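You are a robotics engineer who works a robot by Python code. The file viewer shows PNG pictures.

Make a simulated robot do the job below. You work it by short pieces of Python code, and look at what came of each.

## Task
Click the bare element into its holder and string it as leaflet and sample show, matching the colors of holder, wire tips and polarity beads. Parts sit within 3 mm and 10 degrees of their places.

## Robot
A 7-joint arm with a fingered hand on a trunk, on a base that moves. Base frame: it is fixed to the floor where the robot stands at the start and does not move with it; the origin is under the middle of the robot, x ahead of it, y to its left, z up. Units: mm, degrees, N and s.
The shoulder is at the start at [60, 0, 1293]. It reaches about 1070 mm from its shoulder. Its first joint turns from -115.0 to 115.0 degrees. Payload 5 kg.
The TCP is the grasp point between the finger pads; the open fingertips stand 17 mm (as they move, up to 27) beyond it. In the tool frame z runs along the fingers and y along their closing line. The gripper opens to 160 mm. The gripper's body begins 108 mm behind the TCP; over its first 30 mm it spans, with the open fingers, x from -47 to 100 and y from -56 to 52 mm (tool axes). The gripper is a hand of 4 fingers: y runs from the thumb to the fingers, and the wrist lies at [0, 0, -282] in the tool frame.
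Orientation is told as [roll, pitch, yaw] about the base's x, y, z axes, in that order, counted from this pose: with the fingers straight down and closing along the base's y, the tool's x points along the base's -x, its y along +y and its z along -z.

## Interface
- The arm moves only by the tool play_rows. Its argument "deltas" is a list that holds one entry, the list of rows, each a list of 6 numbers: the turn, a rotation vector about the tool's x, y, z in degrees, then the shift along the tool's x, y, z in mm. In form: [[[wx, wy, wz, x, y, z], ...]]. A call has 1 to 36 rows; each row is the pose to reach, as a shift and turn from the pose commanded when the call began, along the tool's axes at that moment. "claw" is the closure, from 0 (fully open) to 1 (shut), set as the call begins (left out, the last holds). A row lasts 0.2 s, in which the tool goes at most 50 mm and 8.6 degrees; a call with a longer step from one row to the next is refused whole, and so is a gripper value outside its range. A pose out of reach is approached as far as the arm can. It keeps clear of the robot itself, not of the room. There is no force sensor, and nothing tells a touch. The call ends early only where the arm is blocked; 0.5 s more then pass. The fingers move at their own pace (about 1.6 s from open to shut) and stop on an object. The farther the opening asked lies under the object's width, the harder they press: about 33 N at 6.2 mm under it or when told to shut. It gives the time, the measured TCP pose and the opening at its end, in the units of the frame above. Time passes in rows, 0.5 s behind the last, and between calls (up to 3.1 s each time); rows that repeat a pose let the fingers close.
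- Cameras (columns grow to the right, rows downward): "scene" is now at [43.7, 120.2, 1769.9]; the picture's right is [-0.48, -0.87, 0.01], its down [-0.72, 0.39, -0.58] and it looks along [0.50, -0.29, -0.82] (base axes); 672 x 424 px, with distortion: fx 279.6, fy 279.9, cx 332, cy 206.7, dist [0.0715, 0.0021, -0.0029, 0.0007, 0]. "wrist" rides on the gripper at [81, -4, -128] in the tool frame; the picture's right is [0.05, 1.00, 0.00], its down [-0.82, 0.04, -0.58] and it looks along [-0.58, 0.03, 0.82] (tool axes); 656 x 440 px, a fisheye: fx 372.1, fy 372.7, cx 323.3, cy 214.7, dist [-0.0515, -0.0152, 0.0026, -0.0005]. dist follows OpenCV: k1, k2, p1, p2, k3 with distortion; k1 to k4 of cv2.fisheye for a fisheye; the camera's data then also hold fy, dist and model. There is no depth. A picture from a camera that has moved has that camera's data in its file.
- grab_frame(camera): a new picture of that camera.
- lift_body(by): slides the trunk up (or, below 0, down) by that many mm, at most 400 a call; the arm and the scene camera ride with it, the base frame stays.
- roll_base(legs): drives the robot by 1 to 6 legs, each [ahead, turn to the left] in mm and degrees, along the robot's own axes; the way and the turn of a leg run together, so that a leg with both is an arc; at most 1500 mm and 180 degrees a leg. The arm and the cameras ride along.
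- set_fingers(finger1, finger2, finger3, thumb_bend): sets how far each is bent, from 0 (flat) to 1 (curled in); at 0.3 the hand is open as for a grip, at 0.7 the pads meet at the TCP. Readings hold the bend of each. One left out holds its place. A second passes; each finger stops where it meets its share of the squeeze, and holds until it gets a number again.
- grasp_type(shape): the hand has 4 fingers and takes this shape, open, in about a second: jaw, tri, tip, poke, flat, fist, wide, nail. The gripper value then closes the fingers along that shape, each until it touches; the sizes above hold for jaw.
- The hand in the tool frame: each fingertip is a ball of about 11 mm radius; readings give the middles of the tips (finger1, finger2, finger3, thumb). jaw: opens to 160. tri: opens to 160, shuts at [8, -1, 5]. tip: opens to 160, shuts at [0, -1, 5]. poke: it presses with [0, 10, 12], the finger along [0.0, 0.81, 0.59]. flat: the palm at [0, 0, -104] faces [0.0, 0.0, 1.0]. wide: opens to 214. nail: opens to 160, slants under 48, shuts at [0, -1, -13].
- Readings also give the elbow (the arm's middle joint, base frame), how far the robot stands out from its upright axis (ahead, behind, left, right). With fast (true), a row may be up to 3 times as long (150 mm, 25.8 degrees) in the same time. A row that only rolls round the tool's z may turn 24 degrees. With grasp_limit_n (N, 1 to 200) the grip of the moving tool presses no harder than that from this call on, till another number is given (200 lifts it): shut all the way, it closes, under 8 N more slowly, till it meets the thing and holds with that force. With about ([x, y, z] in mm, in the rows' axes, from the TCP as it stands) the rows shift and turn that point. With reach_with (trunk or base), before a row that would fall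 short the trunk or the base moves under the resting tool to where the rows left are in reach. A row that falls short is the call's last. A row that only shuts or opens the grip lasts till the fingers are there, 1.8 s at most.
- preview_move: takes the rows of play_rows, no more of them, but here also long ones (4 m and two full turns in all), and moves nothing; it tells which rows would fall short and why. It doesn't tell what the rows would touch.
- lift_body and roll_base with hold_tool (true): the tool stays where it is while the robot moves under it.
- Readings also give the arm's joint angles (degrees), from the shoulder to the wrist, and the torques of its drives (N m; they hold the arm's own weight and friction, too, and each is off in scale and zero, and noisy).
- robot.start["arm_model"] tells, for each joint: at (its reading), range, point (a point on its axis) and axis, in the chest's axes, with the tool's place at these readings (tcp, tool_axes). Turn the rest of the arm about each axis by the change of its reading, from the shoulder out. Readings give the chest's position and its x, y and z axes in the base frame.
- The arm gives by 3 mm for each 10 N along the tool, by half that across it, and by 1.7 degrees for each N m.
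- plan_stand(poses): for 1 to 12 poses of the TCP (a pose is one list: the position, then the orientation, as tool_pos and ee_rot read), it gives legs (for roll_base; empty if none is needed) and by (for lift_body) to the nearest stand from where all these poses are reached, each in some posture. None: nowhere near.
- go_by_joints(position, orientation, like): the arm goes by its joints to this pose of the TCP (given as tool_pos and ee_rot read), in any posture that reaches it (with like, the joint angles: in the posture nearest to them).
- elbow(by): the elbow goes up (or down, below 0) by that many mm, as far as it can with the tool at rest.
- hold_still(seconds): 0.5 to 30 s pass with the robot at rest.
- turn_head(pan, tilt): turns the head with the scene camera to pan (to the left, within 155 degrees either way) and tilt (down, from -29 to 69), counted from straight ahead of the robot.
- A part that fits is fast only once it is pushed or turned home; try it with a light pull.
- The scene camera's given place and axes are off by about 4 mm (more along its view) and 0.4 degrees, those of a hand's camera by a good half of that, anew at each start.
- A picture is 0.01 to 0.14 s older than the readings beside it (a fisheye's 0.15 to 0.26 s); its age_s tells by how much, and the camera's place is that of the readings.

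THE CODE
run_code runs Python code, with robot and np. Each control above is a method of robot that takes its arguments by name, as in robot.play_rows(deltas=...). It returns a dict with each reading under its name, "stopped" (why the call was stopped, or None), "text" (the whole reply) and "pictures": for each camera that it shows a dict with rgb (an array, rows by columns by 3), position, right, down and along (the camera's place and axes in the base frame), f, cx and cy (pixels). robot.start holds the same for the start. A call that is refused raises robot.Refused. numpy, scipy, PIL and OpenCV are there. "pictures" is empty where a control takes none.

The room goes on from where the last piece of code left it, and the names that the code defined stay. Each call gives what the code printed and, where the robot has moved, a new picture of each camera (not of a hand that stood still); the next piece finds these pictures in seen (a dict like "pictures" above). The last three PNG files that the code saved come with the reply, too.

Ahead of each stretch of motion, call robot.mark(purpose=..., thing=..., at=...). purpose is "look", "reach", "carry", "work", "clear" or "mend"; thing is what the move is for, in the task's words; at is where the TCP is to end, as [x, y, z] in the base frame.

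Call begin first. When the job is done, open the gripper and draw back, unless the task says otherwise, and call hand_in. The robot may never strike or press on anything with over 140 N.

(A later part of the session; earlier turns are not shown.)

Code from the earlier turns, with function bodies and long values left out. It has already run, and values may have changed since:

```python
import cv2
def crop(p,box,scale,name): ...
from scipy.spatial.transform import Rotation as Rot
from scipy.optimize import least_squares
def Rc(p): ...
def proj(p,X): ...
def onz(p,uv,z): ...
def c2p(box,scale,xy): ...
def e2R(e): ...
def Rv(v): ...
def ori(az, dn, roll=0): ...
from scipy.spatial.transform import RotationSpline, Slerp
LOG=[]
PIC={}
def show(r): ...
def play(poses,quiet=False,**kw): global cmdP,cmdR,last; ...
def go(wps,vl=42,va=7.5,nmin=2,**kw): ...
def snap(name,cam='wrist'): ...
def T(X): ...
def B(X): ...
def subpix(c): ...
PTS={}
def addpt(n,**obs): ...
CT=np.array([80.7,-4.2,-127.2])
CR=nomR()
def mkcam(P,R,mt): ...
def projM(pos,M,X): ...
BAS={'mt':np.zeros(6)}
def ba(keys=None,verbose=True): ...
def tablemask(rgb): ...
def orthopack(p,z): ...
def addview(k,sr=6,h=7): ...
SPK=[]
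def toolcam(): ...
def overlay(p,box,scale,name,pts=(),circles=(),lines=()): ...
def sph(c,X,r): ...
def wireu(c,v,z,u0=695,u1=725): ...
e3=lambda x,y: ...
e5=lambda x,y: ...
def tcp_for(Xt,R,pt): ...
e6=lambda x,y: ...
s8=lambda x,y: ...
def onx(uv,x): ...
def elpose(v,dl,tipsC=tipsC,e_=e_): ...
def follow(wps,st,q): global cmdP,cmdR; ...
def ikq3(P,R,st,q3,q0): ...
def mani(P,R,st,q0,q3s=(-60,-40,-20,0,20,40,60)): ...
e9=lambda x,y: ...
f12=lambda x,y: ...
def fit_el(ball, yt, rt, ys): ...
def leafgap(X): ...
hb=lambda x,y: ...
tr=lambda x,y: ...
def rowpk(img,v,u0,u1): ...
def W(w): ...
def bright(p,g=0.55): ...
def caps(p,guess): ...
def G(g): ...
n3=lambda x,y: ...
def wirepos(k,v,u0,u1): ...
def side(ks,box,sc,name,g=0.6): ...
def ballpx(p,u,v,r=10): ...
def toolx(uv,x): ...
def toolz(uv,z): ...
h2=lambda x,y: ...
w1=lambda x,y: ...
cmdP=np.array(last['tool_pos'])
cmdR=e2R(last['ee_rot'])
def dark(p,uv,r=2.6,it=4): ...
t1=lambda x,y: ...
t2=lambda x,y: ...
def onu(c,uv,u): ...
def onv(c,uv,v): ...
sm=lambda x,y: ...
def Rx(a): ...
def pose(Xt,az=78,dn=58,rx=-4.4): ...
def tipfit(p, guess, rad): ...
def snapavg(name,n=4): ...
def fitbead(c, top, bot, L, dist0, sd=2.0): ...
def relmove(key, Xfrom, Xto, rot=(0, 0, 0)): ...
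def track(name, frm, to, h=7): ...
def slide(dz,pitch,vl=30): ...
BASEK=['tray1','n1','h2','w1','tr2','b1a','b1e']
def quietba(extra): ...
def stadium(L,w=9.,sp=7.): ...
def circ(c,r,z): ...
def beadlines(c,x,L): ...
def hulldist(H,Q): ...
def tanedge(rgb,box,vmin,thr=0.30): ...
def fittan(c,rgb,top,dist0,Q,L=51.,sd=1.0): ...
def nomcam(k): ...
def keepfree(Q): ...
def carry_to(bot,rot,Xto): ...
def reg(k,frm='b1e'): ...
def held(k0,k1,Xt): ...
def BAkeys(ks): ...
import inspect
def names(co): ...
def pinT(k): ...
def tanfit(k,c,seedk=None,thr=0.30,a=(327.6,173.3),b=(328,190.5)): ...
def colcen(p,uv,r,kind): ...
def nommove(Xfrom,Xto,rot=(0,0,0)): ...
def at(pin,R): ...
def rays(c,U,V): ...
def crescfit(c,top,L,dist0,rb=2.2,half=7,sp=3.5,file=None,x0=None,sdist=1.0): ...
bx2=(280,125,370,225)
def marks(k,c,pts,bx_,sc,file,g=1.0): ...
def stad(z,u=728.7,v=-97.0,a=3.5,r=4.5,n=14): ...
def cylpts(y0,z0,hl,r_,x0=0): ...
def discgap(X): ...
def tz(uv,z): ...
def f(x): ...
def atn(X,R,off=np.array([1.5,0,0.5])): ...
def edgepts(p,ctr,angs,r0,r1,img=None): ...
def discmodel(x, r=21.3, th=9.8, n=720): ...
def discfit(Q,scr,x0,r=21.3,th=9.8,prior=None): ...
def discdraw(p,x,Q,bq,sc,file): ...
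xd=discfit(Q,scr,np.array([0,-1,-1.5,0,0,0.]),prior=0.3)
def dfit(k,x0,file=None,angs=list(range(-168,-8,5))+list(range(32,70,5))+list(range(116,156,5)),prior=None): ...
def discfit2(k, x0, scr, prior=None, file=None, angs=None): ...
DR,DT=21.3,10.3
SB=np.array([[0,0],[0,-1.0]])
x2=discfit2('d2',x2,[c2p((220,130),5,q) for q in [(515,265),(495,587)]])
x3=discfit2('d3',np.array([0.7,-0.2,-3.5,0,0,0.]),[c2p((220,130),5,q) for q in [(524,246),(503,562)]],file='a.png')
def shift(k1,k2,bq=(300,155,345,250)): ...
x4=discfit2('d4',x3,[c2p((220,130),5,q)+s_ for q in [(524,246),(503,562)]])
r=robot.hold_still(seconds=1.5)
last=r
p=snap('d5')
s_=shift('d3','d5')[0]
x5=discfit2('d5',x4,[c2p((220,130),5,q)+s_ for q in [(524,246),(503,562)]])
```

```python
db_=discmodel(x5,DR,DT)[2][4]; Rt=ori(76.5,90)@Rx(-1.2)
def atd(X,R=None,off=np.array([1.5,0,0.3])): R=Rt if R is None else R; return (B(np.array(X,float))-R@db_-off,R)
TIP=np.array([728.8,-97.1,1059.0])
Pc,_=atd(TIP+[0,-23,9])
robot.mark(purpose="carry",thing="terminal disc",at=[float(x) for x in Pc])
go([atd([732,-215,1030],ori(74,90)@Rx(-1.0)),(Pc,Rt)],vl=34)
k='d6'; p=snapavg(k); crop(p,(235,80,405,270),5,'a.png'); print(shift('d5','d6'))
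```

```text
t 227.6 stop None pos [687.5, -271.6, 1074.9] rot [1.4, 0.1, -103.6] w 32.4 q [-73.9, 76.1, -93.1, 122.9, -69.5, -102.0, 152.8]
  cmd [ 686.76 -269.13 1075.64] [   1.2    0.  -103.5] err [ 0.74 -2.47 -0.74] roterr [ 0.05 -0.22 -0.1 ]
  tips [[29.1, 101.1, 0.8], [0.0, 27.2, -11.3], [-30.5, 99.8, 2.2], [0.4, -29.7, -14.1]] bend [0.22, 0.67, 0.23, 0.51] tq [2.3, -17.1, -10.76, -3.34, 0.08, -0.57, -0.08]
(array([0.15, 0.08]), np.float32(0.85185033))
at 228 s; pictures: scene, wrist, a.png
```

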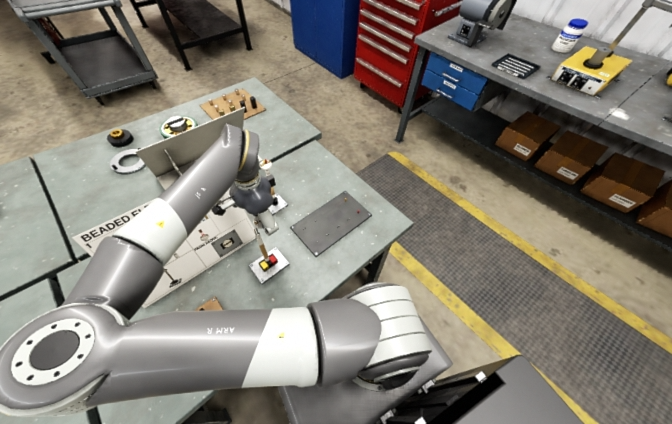

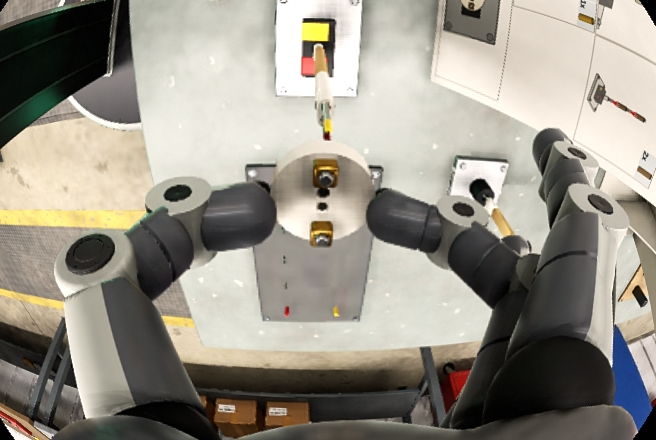

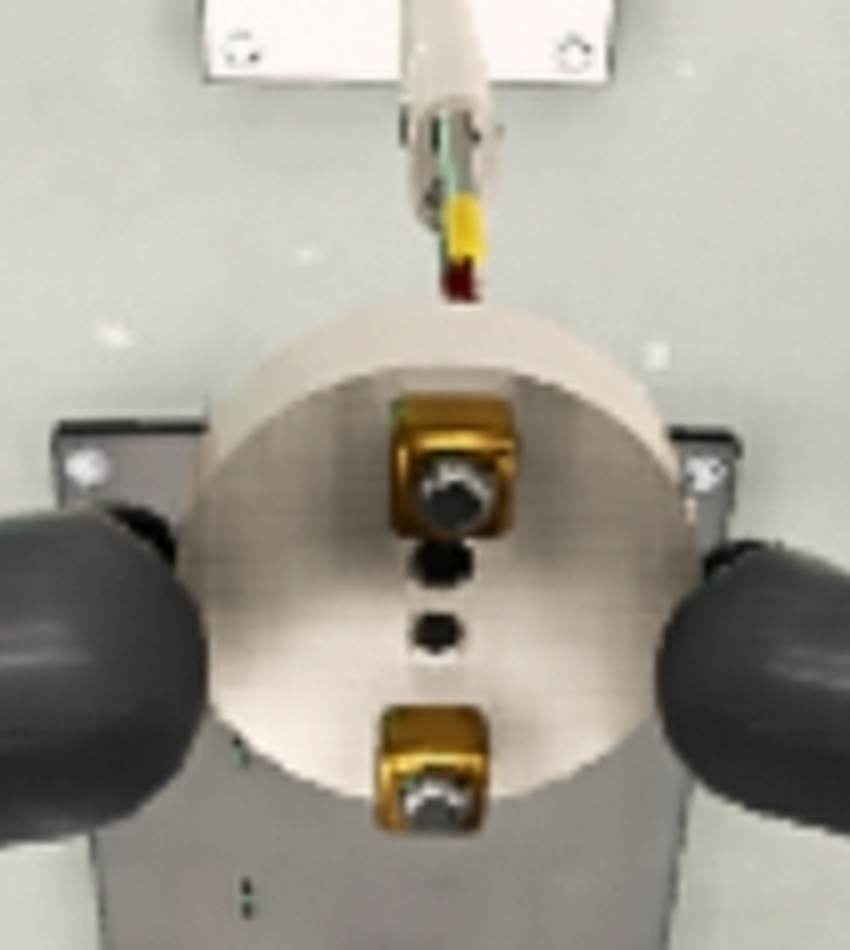

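```python
k='d6'; p=PIC[k]; c=nomcam(k)
for n in ['hsNR','hsFR','hsNL','hsFL','tsFL','tsNL']:
    print(n,proj(c,BAS['X'][n]) if n in BAS['X'] else None, list(PTS[n].keys()))
print(addview(k))
q=dict(p); q['rgb']=p['dim']; crop(q,(265,0,375,150),7,'a.png'); crop(q,(240,155,395,190),7,'b.png')
```

```text
hsNR [283.53  86.13] ['h1', 'tray1', 'w1', 'tr2', 'b2a']
hsFR [350.57  86.76] ['h2', 'h1', 'w1', 'b1e']
hsNL [283.79  -4.96] ['n1', 'tray1', 'h2', 'w1']
hsFL [355.42  -3.6 ] ['h1', 'n1', 'tray1', 'h2', 'b1e']
tsFL [376.89 172.52] ['tray1', 'tr2', 'tr3', 'b1e', 'b1f', 'b1g', 'b2e', 'b2f', 'b3a', 'b3e', 'b3f', 'b4a', 'b4b', 'b4e', 'b4f', 'b5e', 'b5f', 'b5g', 'b5i', 'b4i', 'b6e', 'b6f', 'b6g']
tsNL [252.8  170.67] ['tr2', 'w1', 'w0', 'b1e', 'b1f', 'b1g', 'b2a', 'b2e', 'b2f', 'b3a', 'b3e', 'b3f', 'b4a', 'b4b', 'b4e', 'b4f', 'b5e', 'b5f', 'b5g', 'b5i', 'b5a', 'b4i', 'b6e', 'b6f', 'b6g']
35
at 228 s; pictures: a.png, b.png
```

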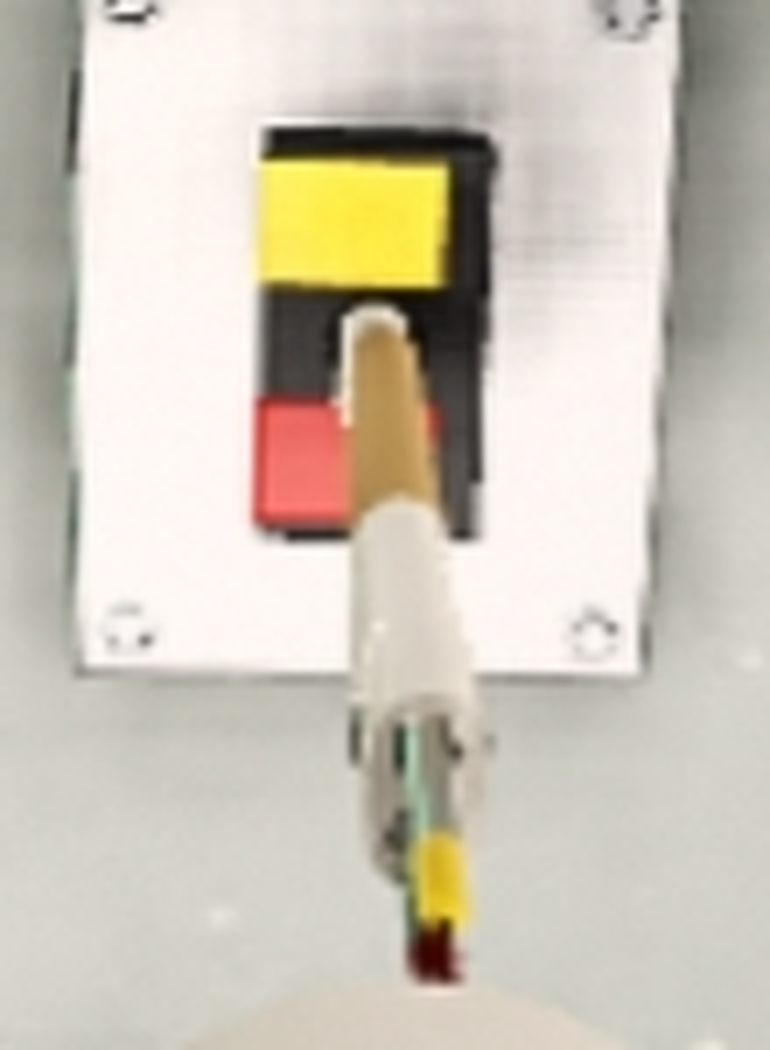

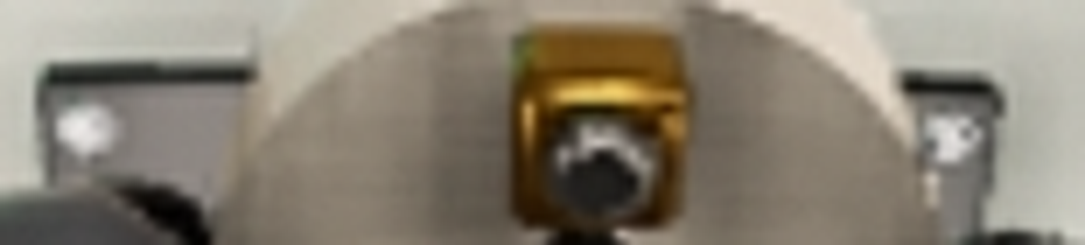

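```python
k='d6'
for n,q_ in (('hsNR',(128,628)),('hsFR',(594,634)),('yelFL',(449,163)),('yelFR',(446,287))): addpt(n,d6=c2p((265,0),7,q_))
for n,q_ in (('tsNL',(85,128)),('tsFL',(950,137))): addpt(n,d6=c2p((240,155),7,q_))
addpt('ytip2',d6=c2p((265,0),7,(442,900)),b6i=c2p((250,0),5,(389,189)),b5i=c2p((250,0),5,(413,88)),b6e=c2p(bx2,9,(322,213)),b5e=c2p(bx2,9,(353,226)))
addpt('rtip2',b6i=c2p((250,0),5,(390,261)),b5i=c2p((250,0),5,(416,174)),b6e=c2p(bx2,9,(323,337)),b5e=c2p(bx2,9,(356,348)))
for n,qa,qb in (('hsNL',(107,551),(78,510)),('hsFL',(446,552),(438,513))): addpt(n,b6i=c2p((250,0),5,qa),b5i=c2p((250,0),5,qb))
for kk in ('b6i','b5i'): print(addview(kk))
quietba(['b6i']); print(reg('b6i'))
KS=BASEK+['b5i','b6i','b6e','b5e','d6']; ba(KS,verbose=False)
for kk in KS[-5:]: print(kk,BAS['tool'][kk][0]-PIC[kk]['cmdP'],[(n,(proj(BAS['cam'][kk],BAS['X'][n])-PTS[n][kk]).round(1)) for n in ('ytip2','rtip2') if kk in PTS[n]])
for n in ('ytip2','rtip2','ytip','rtip','hole'): print(n,T(BAS['X'][n]))
x6=discfit2('d6',x5,[c2p((220,130),5,q)+shift('d3','d5')[0]+shift('d5','d6')[0] for q in [(524,246),(503,562)]],angs=list(range(30,70,4))+list(range(116,156,4))+[-170,-166,-162,-18,-14,-10])
P_,R_=BAS['tool']['d6']; print('disc bottom',T(P_+R_@db_), 'axis',T(R_@Rv(x5[3:])@[0,0,-1]),'line',T(R_@Rv(x5[3:])@[1,0,0]))
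```

```text
71
60
mount [-0.23 -0.19  0.73 -0.18 -0.04  0.01] +- [0.65 0.42 0.58 0.07 0.05 0.05] zt 799.33 +- 0.97
b6i tool-cmd [ 0.64 -0.1   0.45]
mount [-0.22 -0.18  0.74 -0.18 -0.05  0.01] +- [0.65 0.42 0.58 0.07 0.05 0.05] zt 799.35 +- 0.97
b6i tool-cmd [ 0.62 -0.08  0.47]
[0.91, 0.91, None, None]
mount [ 1.58 -0.42 -0.6  -0.21 -0.13  0.02] +- [0.52 0.37 0.52 0.06 0.04 0.05] zt 802.08 +- 0.75
b5i [ 2.25 -0.82 -1.22] [('ytip2', array([ 0.2, -0.1])), ('rtip2', array([-0.1, -0.2]))]
b6i [ 0.11 -0.46 -0.22] [('ytip2', array([ 0. , -0.1])), ('rtip2', array([-0.1,  0.2]))]
b6e [ 2.34 -1.37  0.12] [('ytip2', array([0.1, 0.3])), ('rtip2', array([ 0.1, -0.1]))]
b5e [ 1.43  0.35 -0.41] [('ytip2', array([0.3, 0.1])), ('rtip2', array([0.2, 0.1]))]
d6 [-0.09  2.99  3.23] [('ytip2', array([-1. , -0.3]))]
ytip2 [ 728.5   -94.31 1060.25]
rtip2 [ 728.44 -100.95 1059.64]
ytip [ 728.72  -93.74 1060.42]
rtip [ 728.33 -101.   1060.95]
hole [728.09 -97.28 839.35]
d6 disc [-0.07 -0.35 -1.3   1.51 -1.25  0.33] bottom [-0.29 -0.62  8.99] sd [0.58 0.1  0.82 0.57 0.76 0.56] rms 0.58 scr [ 0.2  0.8  0.2 -1.3]
disc bottom [ 726.66 -117.52 1070.93] axis [0.   0.01 1.  ] line [ 0.03  1.   -0.01]
at 228 s; pictures: none, as the robot has not moved
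```

```python
ba(BASEK+['b5i','b6i','b6e','b5e'],verbose=False)
p=PIC['d6']; print(p['position'],p['rd']['tool_pos'],p['rd']['ee_rot'],p.get('age_s'))
Ra_=Rc(p)@CR.T; Pa=p['position']-Ra_@CT; print('tool from cam',Pa-p['cmdP'],Rot.from_matrix(Ra_@p['cmdR'].T).as_rotvec(degrees=True))
cr=dict(mkcam(np.array(p['rd']['tool_pos']),e2R(p['rd']['ee_rot']),BAS['mt']),rgb=p['rgb']); cn=nomcam('d6')
for n in ['hsNR','hsFR','yelFL','yelFR','tsNL','tsFL','ytip2']:
    print(n,T(BAS['X'][n]),'obs-nom',(PTS[n]['d6']-proj(cn,BAS['X'][n])).round(1),'obs-read',(PTS[n]['d6']-proj(cr,BAS['X'][n])).round(1))
L_=[]
for sp in SPK:
    if 'd6' in sp['obs']:
        oth=[kk for kk in sp['obs'] if kk in BAS['cam']]
        if oth:
            X=np.mean([onz(BAS['cam'][kk],sp['obs'][kk],BAS['zt']) for kk in oth],0); L_.append((sp['obs']['d6'],sp['obs']['d6']-proj(cn,X),sp['obs']['d6']-proj(cr,X),len(oth)))
for l in sorted(L_,key=lambda l:l[0][1]): print(l[0].round(),l[1].round(1),l[2].round(1),l[3])
```

```text
mount [-0.24 -0.03  0.54 -0.16 -0.06 -0.01] +- [0.62 0.4  0.57 0.07 0.04 0.05] zt 799.33 +- 0.91
[ 699.8 -190.3 1204.1] [687.5, -271.6, 1074.9] [1.4, 0.1, -103.6] 0.194
tool from cam [ 1.29 -1.01  1.19] [ 0.1  -0.25 -0.1 ]
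hsNR [ 692.16 -147.85  811.97] obs-nom [-0.5  3.3] obs-read [1.6 4.6]
hsFR [ 764.55 -147.74  810.76] obs-nom [-1.   3.6] obs-read [0.8 5.1]
yelFL [738.05 -69.35 836.99] obs-nom [-0.5  4.8] obs-read [1.7 6.6]
yelFR [737.46 -87.97 837.8 ] obs-nom [0.3 4.5] obs-read [2.4 6.3]
tsNL [ 652.19 -255.42  806.79] obs-nom [-1.1  2.4] obs-read [0.7 3.1]
tsFL [ 803.37 -255.26  809.23] obs-nom [-1.6  1.6] obs-read [-0.2  2.8]
ytip2 [ 728.71  -94.12 1058.3 ] obs-nom [2.2 8.7] obs-read [ 5.4 13.2]
[175.  18.] [0.4 3.8] [2.7 4.7] 2
[406.  20.] [-2.5  3.8] [-0.6  5.6] 1
[221.  27.] [-0.5  3.9] [1.8 5. ] 4
[187.  50.] [0.6 4.7] [2.9 5.6] 4
[212.  59.] [0.1 3.6] [2.3 4.6] 3
[221.  67.] [-0.1  3.1] [2.1 4.2] 3
[372.  93.] [-1.4  3.3] [0.3 4.8] 1
[258.  95.] [-0.8  2.6] [1.3 3.7] 1
[223. 106.] [-0.2  3.1] [1.9 4. ] 2
[457. 117.] [-2.3  2. ] [-1.1  3.7] 1
[180. 126.] [0.2 2.9] [2.3 3.5] 1
[421. 135.] [-2.2  2.2] [-0.9  3.7] 1
[258. 147.] [-0.2  2.5] [1.6 3.4] 3
[426. 150.] [-2.5  2. ] [-1.3  3.4] 1
[519. 150.] [-3.2  2.6] [-2.4  4.3] 1
[418. 165.] [-2.3  1.4] [-1.1  2.7] 3
[431. 167.] [-2.7  1.2] [-1.6  2.6] 1
[420. 173.] [-2.3  1.5] [-1.2  2.8] 4
[521. 194.] [-3.6  0.9] [-3.   2.3] 2
[385. 253.] [-2.2  0.2] [-1.3  0.8] 3
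[210. 269.] [0.1 0.7] [1.5 0.6] 2
[200. 280.] [-0.1  0.2] [1.3 0. ] 2
[236. 281.] [-0.9 -0.5] [ 0.4 -0.5] 1
[241. 285.] [-0.4 -0.1] [ 0.8 -0.1] 2
[387. 294.] [-2.1 -0.8] [-1.4 -0.4] 2
[193. 298.] [-0.1 -0.1] [ 1.2 -0.4] 1
[194. 301.] [-0.1 -0.1] [ 1.2 -0.4] 1
[438. 304.] [-2.7 -1.6] [-2.3 -1.1] 1
[387. 311.] [-2.  -1.1] [-1.4 -0.8] 2
[301. 327.] [-0.5 -0.6] [ 0.3 -0.6] 1
[461. 334.] [-1.4 -2.1] [-1.2 -1.6] 1
at 228 s; pictures: none, as the robot has not moved
```

```python
src=inspect.getsource(ba).replace("out+=[d[:3]/0.7,d[3:]/0.09]","lw=LOOSE.get(k[0],(0.7,0.09)); out+=[d[:3]/lw[0],d[3:]/lw[1]]")
LOOSE={'d':(5.0,0.3),'p':(5.0,0.3)}
exec(src); BA_SRC=src
# speckle matching with the pose from the pictures
def readd(k,sr=5):
    for sp in SPK: sp['obs'].pop(k,None) if sp['ref']!=k else None
    SPK[:]=[sp for sp in SPK if sp['ref']!=k]
    keep={n:PIC[k][n] for n in ('position','right','down','along')}
    for n in keep: PIC[k][n]=BAS['cam'][k][n]
    n_=addview(k,sr=sr)
    for sp in SPK: pass
    PIC[k].update(keep); return n_
KS=BASEK+['b5i','b6i','b6e','b5e','d6']; ba(KS,verbose=False)
def rep(ks,names_=('ytip2',)):
    for kk in ks: print(kk,T(BAS['tool'][kk][0]-PIC[kk]['cmdP']),T(Rot.from_matrix(BAS['tool'][kk][1]@PIC[kk]['cmdR'].T).as_rotvec(degrees=True)),[(n,(proj(BAS['cam'][kk],BAS['X'][n])-PTS[n][kk]).round(1)) for n in names_ if kk in PTS[n]])
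rep(KS)
for n in ('ytip2','rtip2','ytip','rtip','hole'): print(n,T(BAS['X'][n]))
P_,R_=BAS['tool']['d6']; print('disc bottom',T(P_+R_@db_))
q=dict(PIC['d1']); crop(q,(130,0,400,290),4,'a.png'); crop(PIC['b6d'],(290,0,480,440),3,'b.png')
```

```text
mount [-0.08 -0.15  0.52 -0.18 -0.08 -0.02] +- [0.61 0.38 0.56 0.06 0.04 0.05] zt 799.53 +- 0.89
tray1 [-0.47  2.59  0.99] [ 0.15 -0.07 -0.12] []
n1 [-0.32  1.28  1.05] [-0.05  0.35 -0.17] []
h2 [-0.68  1.44  1.17] [0.06 0.07 0.04] []
w1 [-0.89  1.41  0.63] [ 0.    0.37 -0.16] []
tr2 [-0.86  0.4  -1.38] [ 0.18 -0.07  0.14] []
b1a [0.43 0.36 0.27] [ 0.29  0.17 -0.03] []
b1e [1.58 0.37 2.14] [ 0.07 -0.05  0.03] []
b5i [ 2.24  0.14 -0.87] [-0.09 -0.07  0.07] [('ytip2', array([0. , 0.1]))]
b6i [ 0.11 -0.01  0.21] [ 0.08 -0.06 -0.27] [('ytip2', array([-0.1,  0. ]))]
b6e [ 2.45 -0.07  0.45] [0.17 0.01 0.09] [('ytip2', array([-0., -0.]))]
b5e [ 1.19  1.5  -0.13] [-0.19 -0.02  0.26] [('ytip2', array([ 0.2, -0.2]))]
d6 [-1.25  6.26  3.16] [-0.33 -0.43  0.09] [('ytip2', array([0. , 0.1]))]
ytip2 [ 728.77  -93.49 1057.12]
rtip2 [ 728.72 -100.43 1057.  ]
ytip [ 728.98  -93.31 1058.69]
rtip [ 728.6  -100.59 1059.23]
hole [728.56 -96.75 836.92]
disc bottom [ 726.14 -114.2  1070.85]
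at 228 s; pictures: a.png, b.png
```

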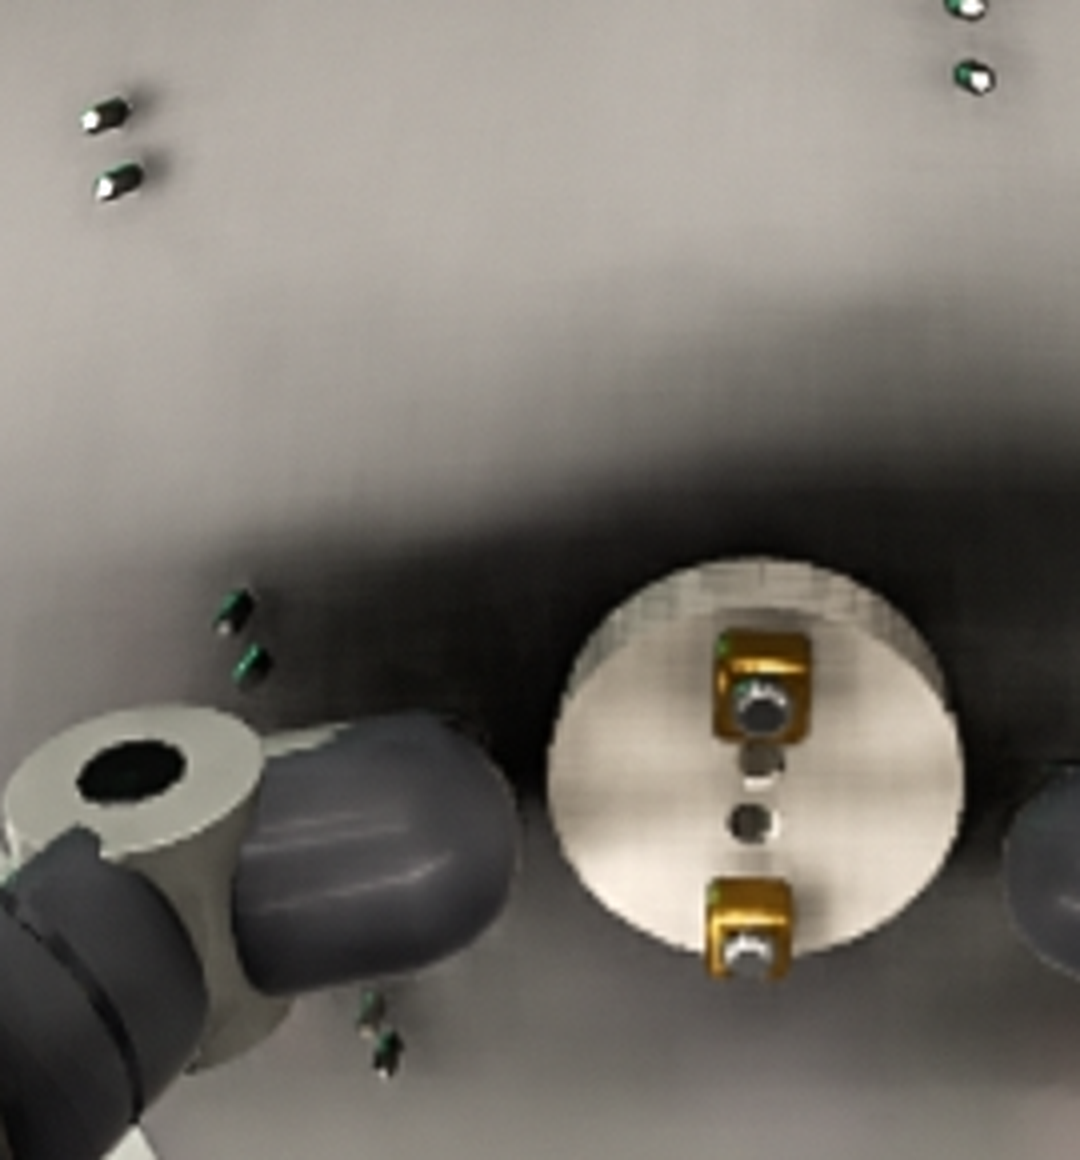

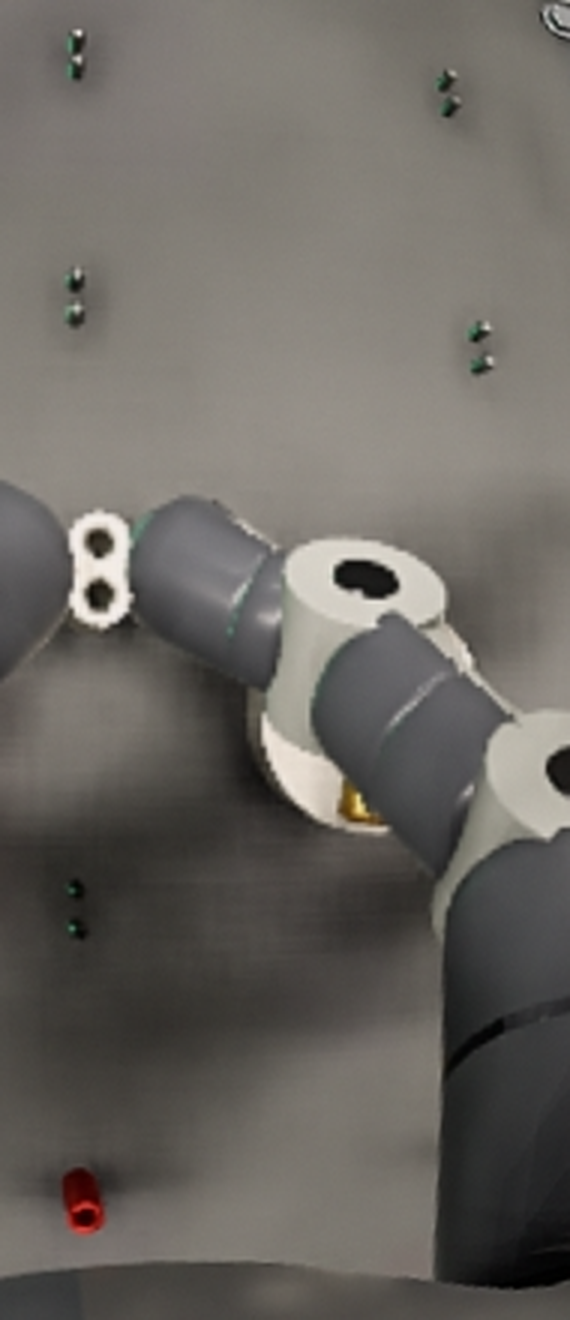

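```python
s=snap('sc21','scene'); print(last['text'])
for r_,P__,R__ in LOG[-32:]: print(r_['time_s'],r_.get('robot x, y, heading'),r_.get('chest position'),r_.get('chest axes')[0],r_['joint angles'][:3])
a=PIC['sc20']; print(a['position'],a['along'],a['right']); print(s['position'],s['along'],s['right'])
def sshift(a,b,bq):
    A=a['rgb'].astype(np.float32).mean(2).astype(np.float32); B_=b['rgb'].astype(np.float32).mean(2).astype(np.float32)
    m=subpix(cv2.matchTemplate(B_[bq[1]-10:bq[3]+10,bq[0]-10:bq[2]+10],A[bq[1]:bq[3],bq[0]:bq[2]],cv2.TM_CCOEFF_NORMED)); return np.round([m[1]-10,m[0]-10,m[2]],2)
for bq in ((30,15,130,90),(300,12,400,60),(500,30,640,100),(540,130,655,220),(360,200,420,250),(420,260,500,330)): print(bq,sshift(a,s,bq))
```

```text
time_s: 227.6
tool_pos: [687.5, -271.6, 1074.9]
ee_rot: [1.4, 0.1, -103.6]
grip_width: 32.4
shape: nail
bend: [0.22, 0.67, 0.23, 0.51]
fingertips: [[29.1, 101.1, 0.8], [0.0, 27.2, -11.3], [-30.5, 99.8, 2.2], [0.4, -29.7, -14.1]]
joint angles: [-73.9, 76.1, -93.1, 122.9, -69.5, -102.0, 152.8]
joint torques: [2.3, -17.1, -10.76, -3.34, 0.08, -0.57, -0.08]
elbow: [505.9, 80.8, 1386.5]
joints allow a turn about the tool's z of: [20.0, -250.0]
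trunk travel left (down, up): [-899.0, 91.0]
robot x, y, heading: [184.4, -157.4, -23.3]
stands out: [629.0, 302.0, 449.0, 345.0]
chest position: [199.3, -148.7, 1294.4]
chest axes: [[0.9173, -0.3981, -0.0108], [0.398, 0.9173, -0.0125], [0.0149, 0.0072, 0.9999]]
head pan, tilt: [-29.0, 53.6]
166.3 [184.4, -157.5, -23.2] [201.1, -167.4, 1294.2] [0.9173, -0.3978, -0.0182] [-39.2, 65.1, -55.9]
168.6 [184.4, -157.5, -23.2] [201.1, -167.5, 1293.7] [0.9173, -0.3978, -0.0181] [-32.5, 66.3, -57.4]
170.5 [184.4, -157.5, -23.2] [202.8, -165.6, 1295.0] [0.9173, -0.3977, -0.0182] [-22.6, 85.5, -59.5]
171.4 [184.4, -157.5, -23.2] [201.9, -164.6, 1294.9] [0.9174, -0.3976, -0.0172] [-22.2, 88.0, -58.1]
173.3 [184.4, -157.5, -23.2] [200.6, -166.8, 1294.1] [0.9174, -0.3977, -0.0177] [-15.7, 87.4, -54.8]
174.3 [184.4, -157.5, -23.2] [201.7, -167.0, 1293.5] [0.9173, -0.3978, -0.0182] [-16.8, 84.7, -56.5]
176.9 [184.4, -157.5, -23.2] [201.5, -167.0, 1291.9] [0.9173, -0.3978, -0.0182] [-49.7, 54.6, -73.9]
178.4 [184.4, -157.5, -23.2] [201.5, -166.6, 1291.9] [0.9173, -0.3978, -0.018] [-50.9, 53.8, -72.5]
179.8 [184.4, -157.5, -23.2] [201.6, -166.7, 1291.9] [0.9173, -0.3978, -0.0182] [-50.0, 55.0, -70.8]
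181.4 [184.4, -157.5, -23.2] [201.6, -166.7, 1291.9] [0.9173, -0.3978, -0.0182] [-45.5, 63.5, -62.6]
183.7 [184.4, -157.5, -23.2] [201.5, -166.8, 1292.2] [0.9173, -0.3977, -0.0181] [-38.7, 65.1, -64.0]
186.2 [184.4, -157.5, -23.2] [201.6, -167.1, 1292.1] [0.9173, -0.3978, -0.0183] [-8.7, 88.8, -56.8]
188.7 [184.4, -157.5, -23.2] [201.1, -166.5, 1292.3] [0.9173, -0.3977, -0.0177] [-8.6, 89.0, -56.6]
189.9 [184.4, -157.5, -23.2] [201.9, -167.2, 1291.2] [0.9173, -0.3978, -0.0183] [-9.7, 86.0, -58.3]
192.6 [184.4, -157.5, -23.2] [202.3, -167.7, 1292.2] [0.9173, -0.3978, -0.0181] [-49.4, 54.8, -73.8]
194.2 [184.4, -157.5, -23.2] [200.7, -166.9, 1292.8] [0.9173, -0.3978, -0.0182] [-53.2, 55.1, -75.0]
195.5 [184.4, -157.5, -23.2] [200.9, -166.7, 1292.8] [0.9173, -0.3978, -0.0183] [-52.4, 56.3, -73.2]
197.2 [184.4, -157.5, -23.2] [201.5, -165.9, 1292.3] [0.9173, -0.3978, -0.0172] [-48.9, 62.2, -67.0]
198.7 [184.4, -157.5, -23.2] [200.9, -166.3, 1293.9] [0.9173, -0.3978, -0.0182] [-41.8, 63.8, -67.6]
201.5 [184.4, -157.5, -23.2] [202.0, -166.3, 1291.0] [0.9173, -0.3978, -0.0182] [-0.8, 90.1, -57.6]
203.2 [184.4, -157.5, -23.2] [201.7, -165.9, 1291.1] [0.9174, -0.3977, -0.0178] [-0.4, 90.3, -57.4]
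204.6 [184.4, -157.5, -23.2] [202.0, -166.4, 1291.0] [0.9173, -0.3978, -0.0183] [-1.2, 87.2, -58.0]
207.6 [184.4, -157.5, -23.2] [201.5, -166.9, 1292.8] [0.9173, -0.3978, -0.0181] [-48.1, 55.3, -73.1]
209.1 [184.4, -157.5, -23.2] [201.7, -166.9, 1292.8] [0.9173, -0.3978, -0.0181] [-51.9, 54.9, -73.8]
210.9 [184.4, -157.5, -23.2] [202.3, -166.3, 1294.8] [0.9173, -0.3978, -0.0182] [-50.9, 57.1, -72.2]
212.2 [184.4, -157.5, -23.2] [201.1, -167.5, 1292.9] [0.9173, -0.3978, -0.018] [-49.1, 60.3, -69.0]
214.6 [184.4, -157.5, -23.2] [201.4, -167.3, 1293.3] [0.9173, -0.3977, -0.0181] [-41.0, 61.5, -68.9]
218.4 [184.4, -157.5, -23.2] [201.1, -166.3, 1294.1] [0.9173, -0.3978, -0.0182] [-29.8, 99.0, -72.4]
219.2 [184.4, -157.5, -23.2] [201.2, -166.3, 1294.1] [0.9173, -0.3978, -0.0182] [-29.6, 99.3, -72.0]
220.5 [184.4, -157.5, -23.2] [201.1, -166.3, 1294.1] [0.9173, -0.3978, -0.0181] [-29.6, 99.3, -72.1]
221.8 [184.4, -157.5, -23.2] [200.6, -166.4, 1293.3] [0.9173, -0.3978, -0.0183] [-30.2, 97.2, -73.9]
227.6 [184.4, -157.4, -23.3] [199.3, -148.7, 1294.4] [0.9173, -0.3981, -0.0108] [-73.9, 76.1, -93.1]
[ 261.9  -61.2 1766.1] [ 0.35 -0.46 -0.81] [-0.79 -0.61  0.01]
[ 258.4  -36.6 1765.5] [ 0.35 -0.48 -0.81] [-0.79 -0.61  0.02]
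(30, 15, 130, 90) [1.92 2.09 0.96]
(300, 12, 400, 60) [0.89 4.97 0.96]
(500, 30, 640, 100) [-3.64  3.81  0.91]
(540, 130, 655, 220) [-3.66  2.12  0.96]
(360, 200, 420, 250) [ 0.56 -1.02  0.97]
(420, 260, 500, 330) [-0.62  0.53  0.97]
at 228 s; pictures: none, as the robot has not moved
```

```python
r=robot.grab_frame(camera='wrist'); print(r['text'])
k='d7'; p=snapavg(k); Ra_=Rc(p)@CR.T; Pa=p['position']-Ra_@CT; print('tool from cam',Pa-p['cmdP'],Rot.from_matrix(Ra_@p['cmdR'].T).as_rotvec(degrees=True))
print(shift('d6','d7',(275,15,365,100)),shift('d6','d7',(315,95,340,137)),shift('d6','d7'))
crop(p,(265,0,375,150),7,'a.png')
```

```text
taken
tool from cam [ 1.29 -1.01  1.19] [ 0.1  -0.25 -0.1 ]
(array([ 0., -0.]), np.float32(0.9998761)) (array([0.02, 0.01]), np.float32(0.9997368)) (array([-0.,  0.]), np.float32(0.99986696))
at 228 s; pictures: a.png
```

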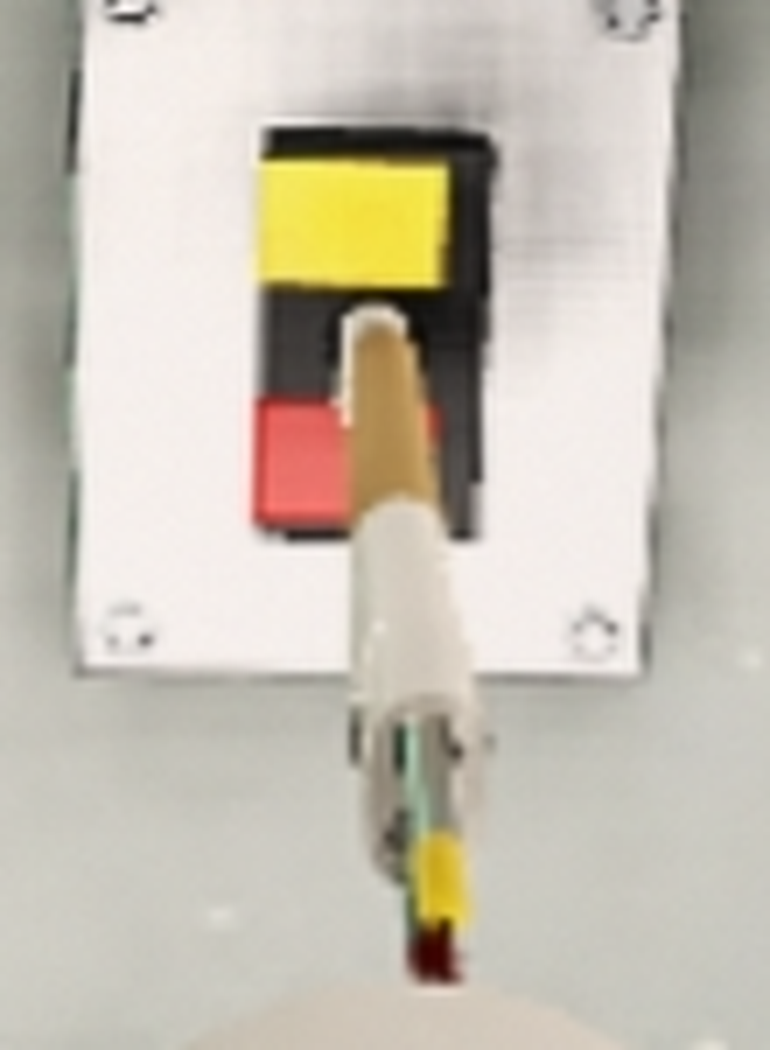

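```python
r=robot.hold_still(seconds=1.0); last=r; show(r); print(r['chest position'],r['chest axes'])
k='d7'; p=snapavg(k); Ra_=Rc(p)@CR.T; Pa=p['position']-Ra_@CT; print('tool from cam',Pa-p['cmdP'],Rot.from_matrix(Ra_@p['cmdR'].T).as_rotvec(degrees=True))
print(shift('d6','d7',(275,15,365,100)),shift('d6','d7',(315,95,340,137)),shift('d6','d7'))
crop(p,(265,0,375,150),7,'a.png')
```

```text
t 228.6 stop None pos [687.2, -268.0, 1075.9] rot [1.4, 0.0, -103.6] w 32.4 q [-73.9, 76.0, -93.0, 122.8, -69.5, -102.0, 152.8]
  cmd [ 686.76 -269.13 1075.64] [   1.2    0.  -103.5] err [0.44 1.13 0.26] roterr [-0.05 -0.19 -0.1 ]
  tips [[29.1, 101.1, 0.8], [0.0, 27.2, -11.3], [-30.5, 99.8, 2.2], [0.4, -29.7, -14.1]] bend [0.22, 0.67, 0.23, 0.51] tq [2.62, -17.15, -10.79, -2.49, -0.01, -0.45, -0.05]
[197.9, -145.7, 1294.1] [[0.9174, -0.3979, -0.0097], [0.3977, 0.9174, -0.0146], [0.0147, 0.0095, 0.9998]]
tool from cam [2.1  1.7  1.32] [ 0.07 -0.3   0.04]
(array([-0.11,  0.37]), np.float32(0.97726923)) (array([-0.77, -1.09]), np.float32(0.85739666)) (array([0.13, 0.07]), np.float32(0.9767435))
at 229 s; pictures: scene, wrist, a.png
```

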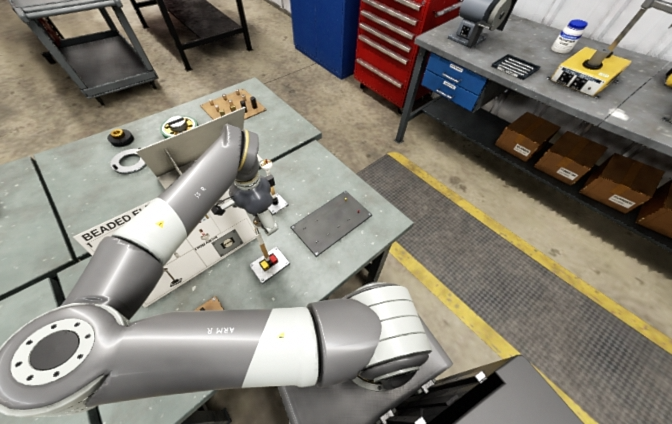

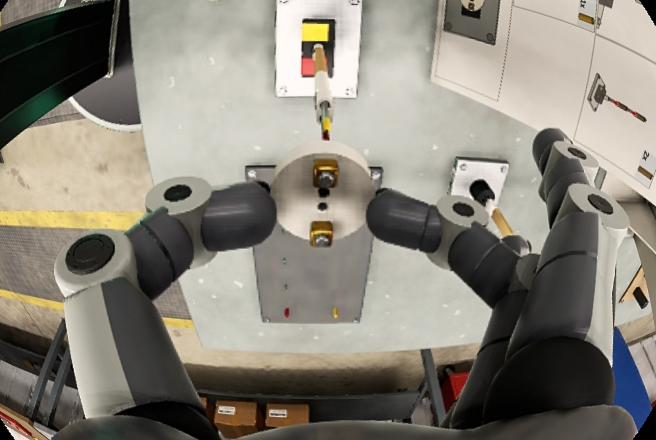

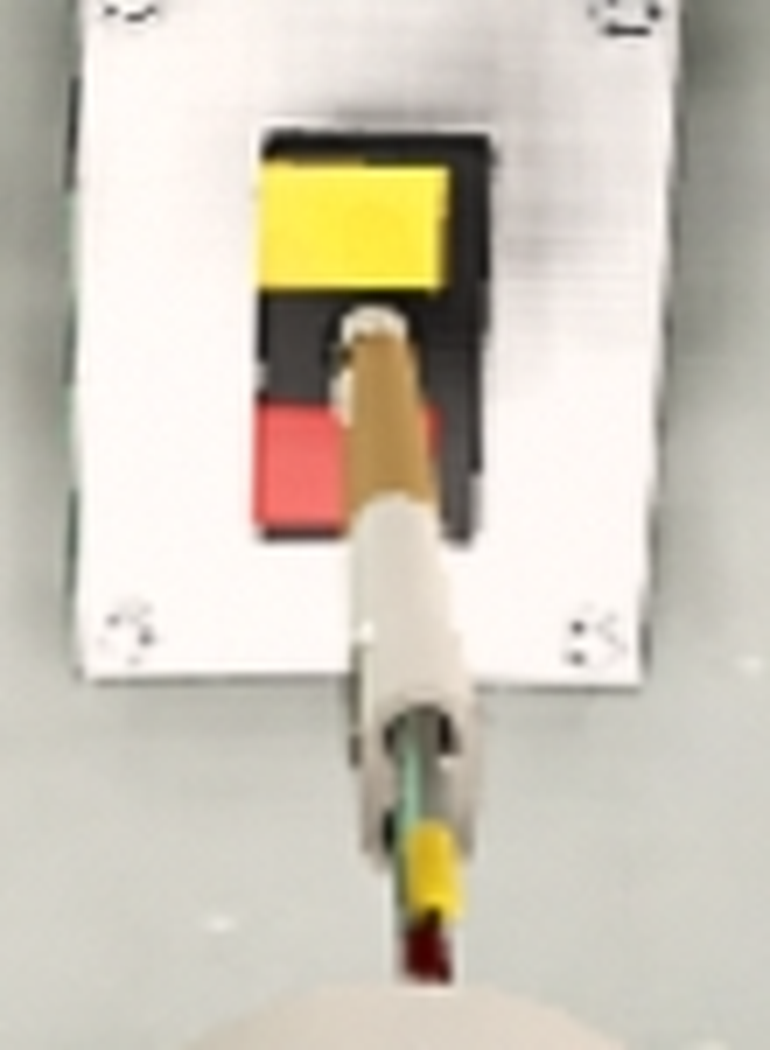

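```python
for i in range(4):
    r=robot.hold_still(seconds=0.7); last=r; p=snap('d8_%d'%i)
    print(r['time_s'],np.array(r['tool_pos'])-cmdP,r['chest position'],r['chest axes'][2],shift('d7','d8_%d'%i,(275,15,365,100))[0],shift('d7','d8_%d'%i,(315,95,340,137))[0],shift('d7','d8_%d'%i)[0])
```

```text
229.3 [0.14 2.13 1.86] [198.3, -145.5, 1294.0] [0.0145, 0.0106, 0.9998] [-0.36 -2.46] [-1.13 -5.44] [-0.1   0.01]
230.0 [-0.36  1.93  1.46] [197.9, -146.1, 1293.1] [0.0145, 0.0097, 0.9998] [-0.41 -2.76] [-1.36 -5.55] [-0.03 -0.03]
230.7 [-0.36  2.13  1.56] [197.8, -145.8, 1293.1] [0.0145, 0.0099, 0.9998] [-0.63 -3.17] [-1.72 -6.84] [-0.12 -0.  ]
231.4 [-0.36  2.13  1.46] [197.8, -145.9, 1293.1] [0.0145, 0.0099, 0.9998] [-0.61 -3.11] [-1.67 -6.81] [-0.11 -0.05]
at 231 s; pictures: scene, wrist
```

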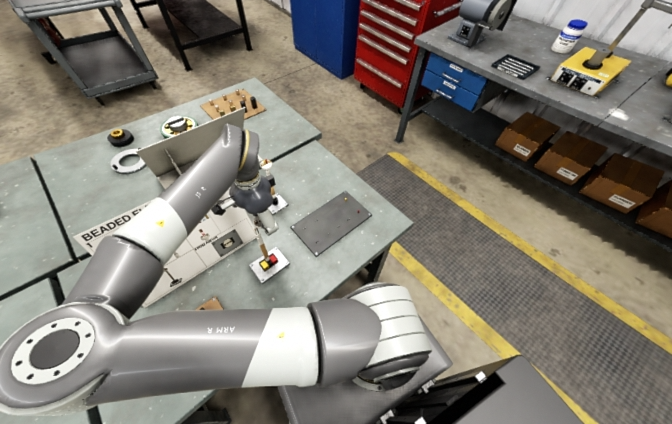

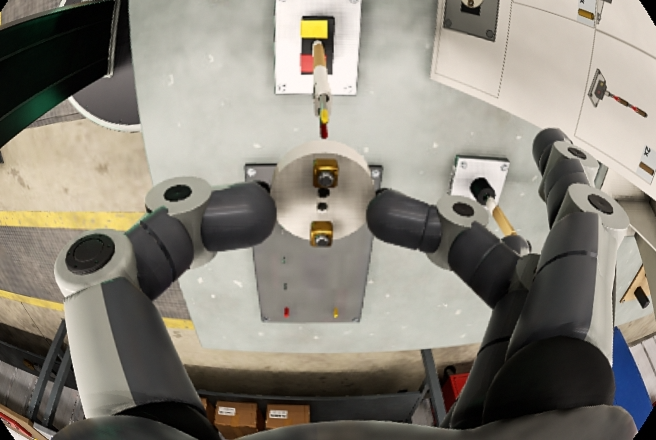

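```python
k='d8'; p=snapavg(k); print(addview(k))
def carrypts(k0,k1,names_,h=6):
    out=[]
    for n in names_:
        uv=PTS[n][k0]; i,j=int(round(uv[0])),int(round(uv[1])); s_,cc=shift(k0,k1,(i-h,j-h,i+h+1,j+h+1)); out.append(round(float(cc),2))
        if cc>0.6: PTS[n][k1]=uv+s_
    return out
print(carrypts('d6','d8',['hsNR','hsFR','yelFL','yelFR','tsNL','tsFL']))
crop(p,(265,0,375,150),7,'a.png')
KS=BASEK+['b5i','b6i','b6e','b5e','d6','d8']; ba(KS,verbose=False); rep(['d6','d8'])
marks(k,BAS['cam'][k],[(T(BAS['X']['ytip2']),(0,160,0)),(T(BAS['X']['rtip2']),(0,0,255))]+[(X,(0,160,0)) for X in stad(1027.1)],(300,90,350,150),14,'b.png')
P_,R_=BAS['tool'][k]; print('disc bottom',T(P_+R_@db_),T(BAS['X']['ytip2']),T(BAS['X']['rtip2']))
```

```text
58
[0.6, 0.76, 0.94, 0.96, 0.94, 0.88]
mount [-0.12 -0.21  0.54 -0.2  -0.07 -0.02] +- [0.6  0.37 0.56 0.06 0.04 0.05] zt 799.54 +- 0.88
d6 [-1.25  6.31  2.99] [-0.35 -0.43  0.1 ] [('ytip2', array([0. , 0.1]))]
d8 [0.52 1.91 1.78] [ 0.06 -0.23  0.05] []
disc bottom [ 727.88 -118.5  1069.48] [ 728.74  -93.45 1056.99] [ 728.68 -100.4  1056.88]
at 231 s; pictures: a.png, b.png
```

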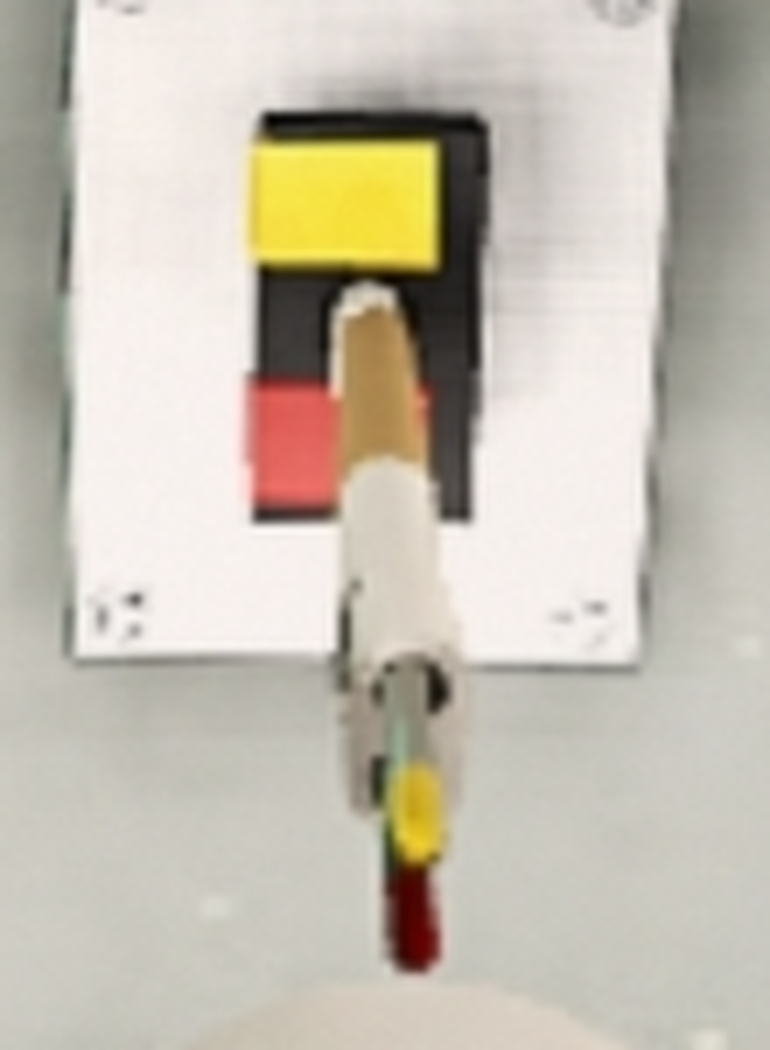

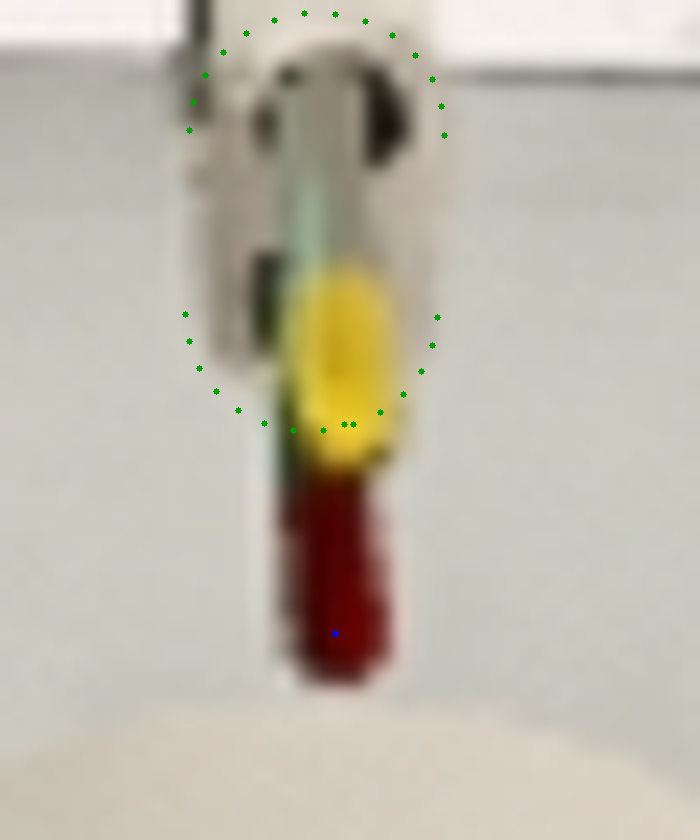

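```python
addpt('ytip2',d8=c2p((300,90),14,(345,418))); addpt('rtip2',d8=c2p((300,90),14,(337,635))); ba(KS,verbose=False)
TIPC=T((BAS['X']['ytip2']+BAS['X']['rtip2'])/2); P_,R_=BAS['tool']['d8']; cur=T(P_+R_@db_); print(TIPC,cur,T(BAS['X']['ytip2']-BAS['X']['rtip2']),T(R_@Rv(x5[3:])@[1,0,0]),T(R_@Rv(x5[3:])@[0,0,-1]))
Pn,Rn=relmove('d8',cur,[TIPC[0],TIPC[1],1063.0],(0.3,0,0.9))
robot.mark(purpose="carry",thing="terminal disc",at=[float(x) for x in Pn])
Pa,Ra_=cmdP.copy(),cmdR.copy(); sl=Slerp([0,1],Rot.from_matrix([Ra_,Rn]))
ss=[(1-np.cos(np.pi*i/7))/2 for i in range(1,8)]
play([(Pa+(Pn-Pa)*s_,sl(s_).as_matrix()) for s_ in ss])
k='d9'; p=snapavg(k); print(last['chest position']); crop(p,(235,10,405,270),4,'a.png')
```

```text
mount [-0.12 -0.22  0.54 -0.2  -0.07 -0.02] +- [0.6  0.37 0.56 0.06 0.04 0.05] zt 799.55 +- 0.88
[ 728.72  -96.91 1056.93] [ 727.85 -118.54 1069.5 ] [ 0.07  7.05 -0.11] [ 0.03  1.   -0.  ] [0. 0. 1.]
t 234.0 stop None pos [692.5, -248.1, 1069.0] rot [1.4, 0.0, -102.6] w 32.4 q [-76.2, 76.1, -91.9, 122.7, -69.6, -100.8, 154.0]
  cmd [ 692.1  -248.19 1069.14] [   1.19    0.3  -102.6 ] err [ 0.4   0.09 -0.14] roterr [-0.34 -0.14 -0.  ]
  tips [[29.1, 101.1, 0.8], [0.0, 27.2, -11.3], [-30.5, 99.8, 2.2], [0.4, -29.7, -14.1]] bend [0.22, 0.67, 0.23, 0.51] tq [2.7, -16.89, -11.46, -3.23, -0.07, -0.32, -0.1]
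[197.8, -145.9, 1293.1]
at 234 s; pictures: scene, wrist, a.png
```

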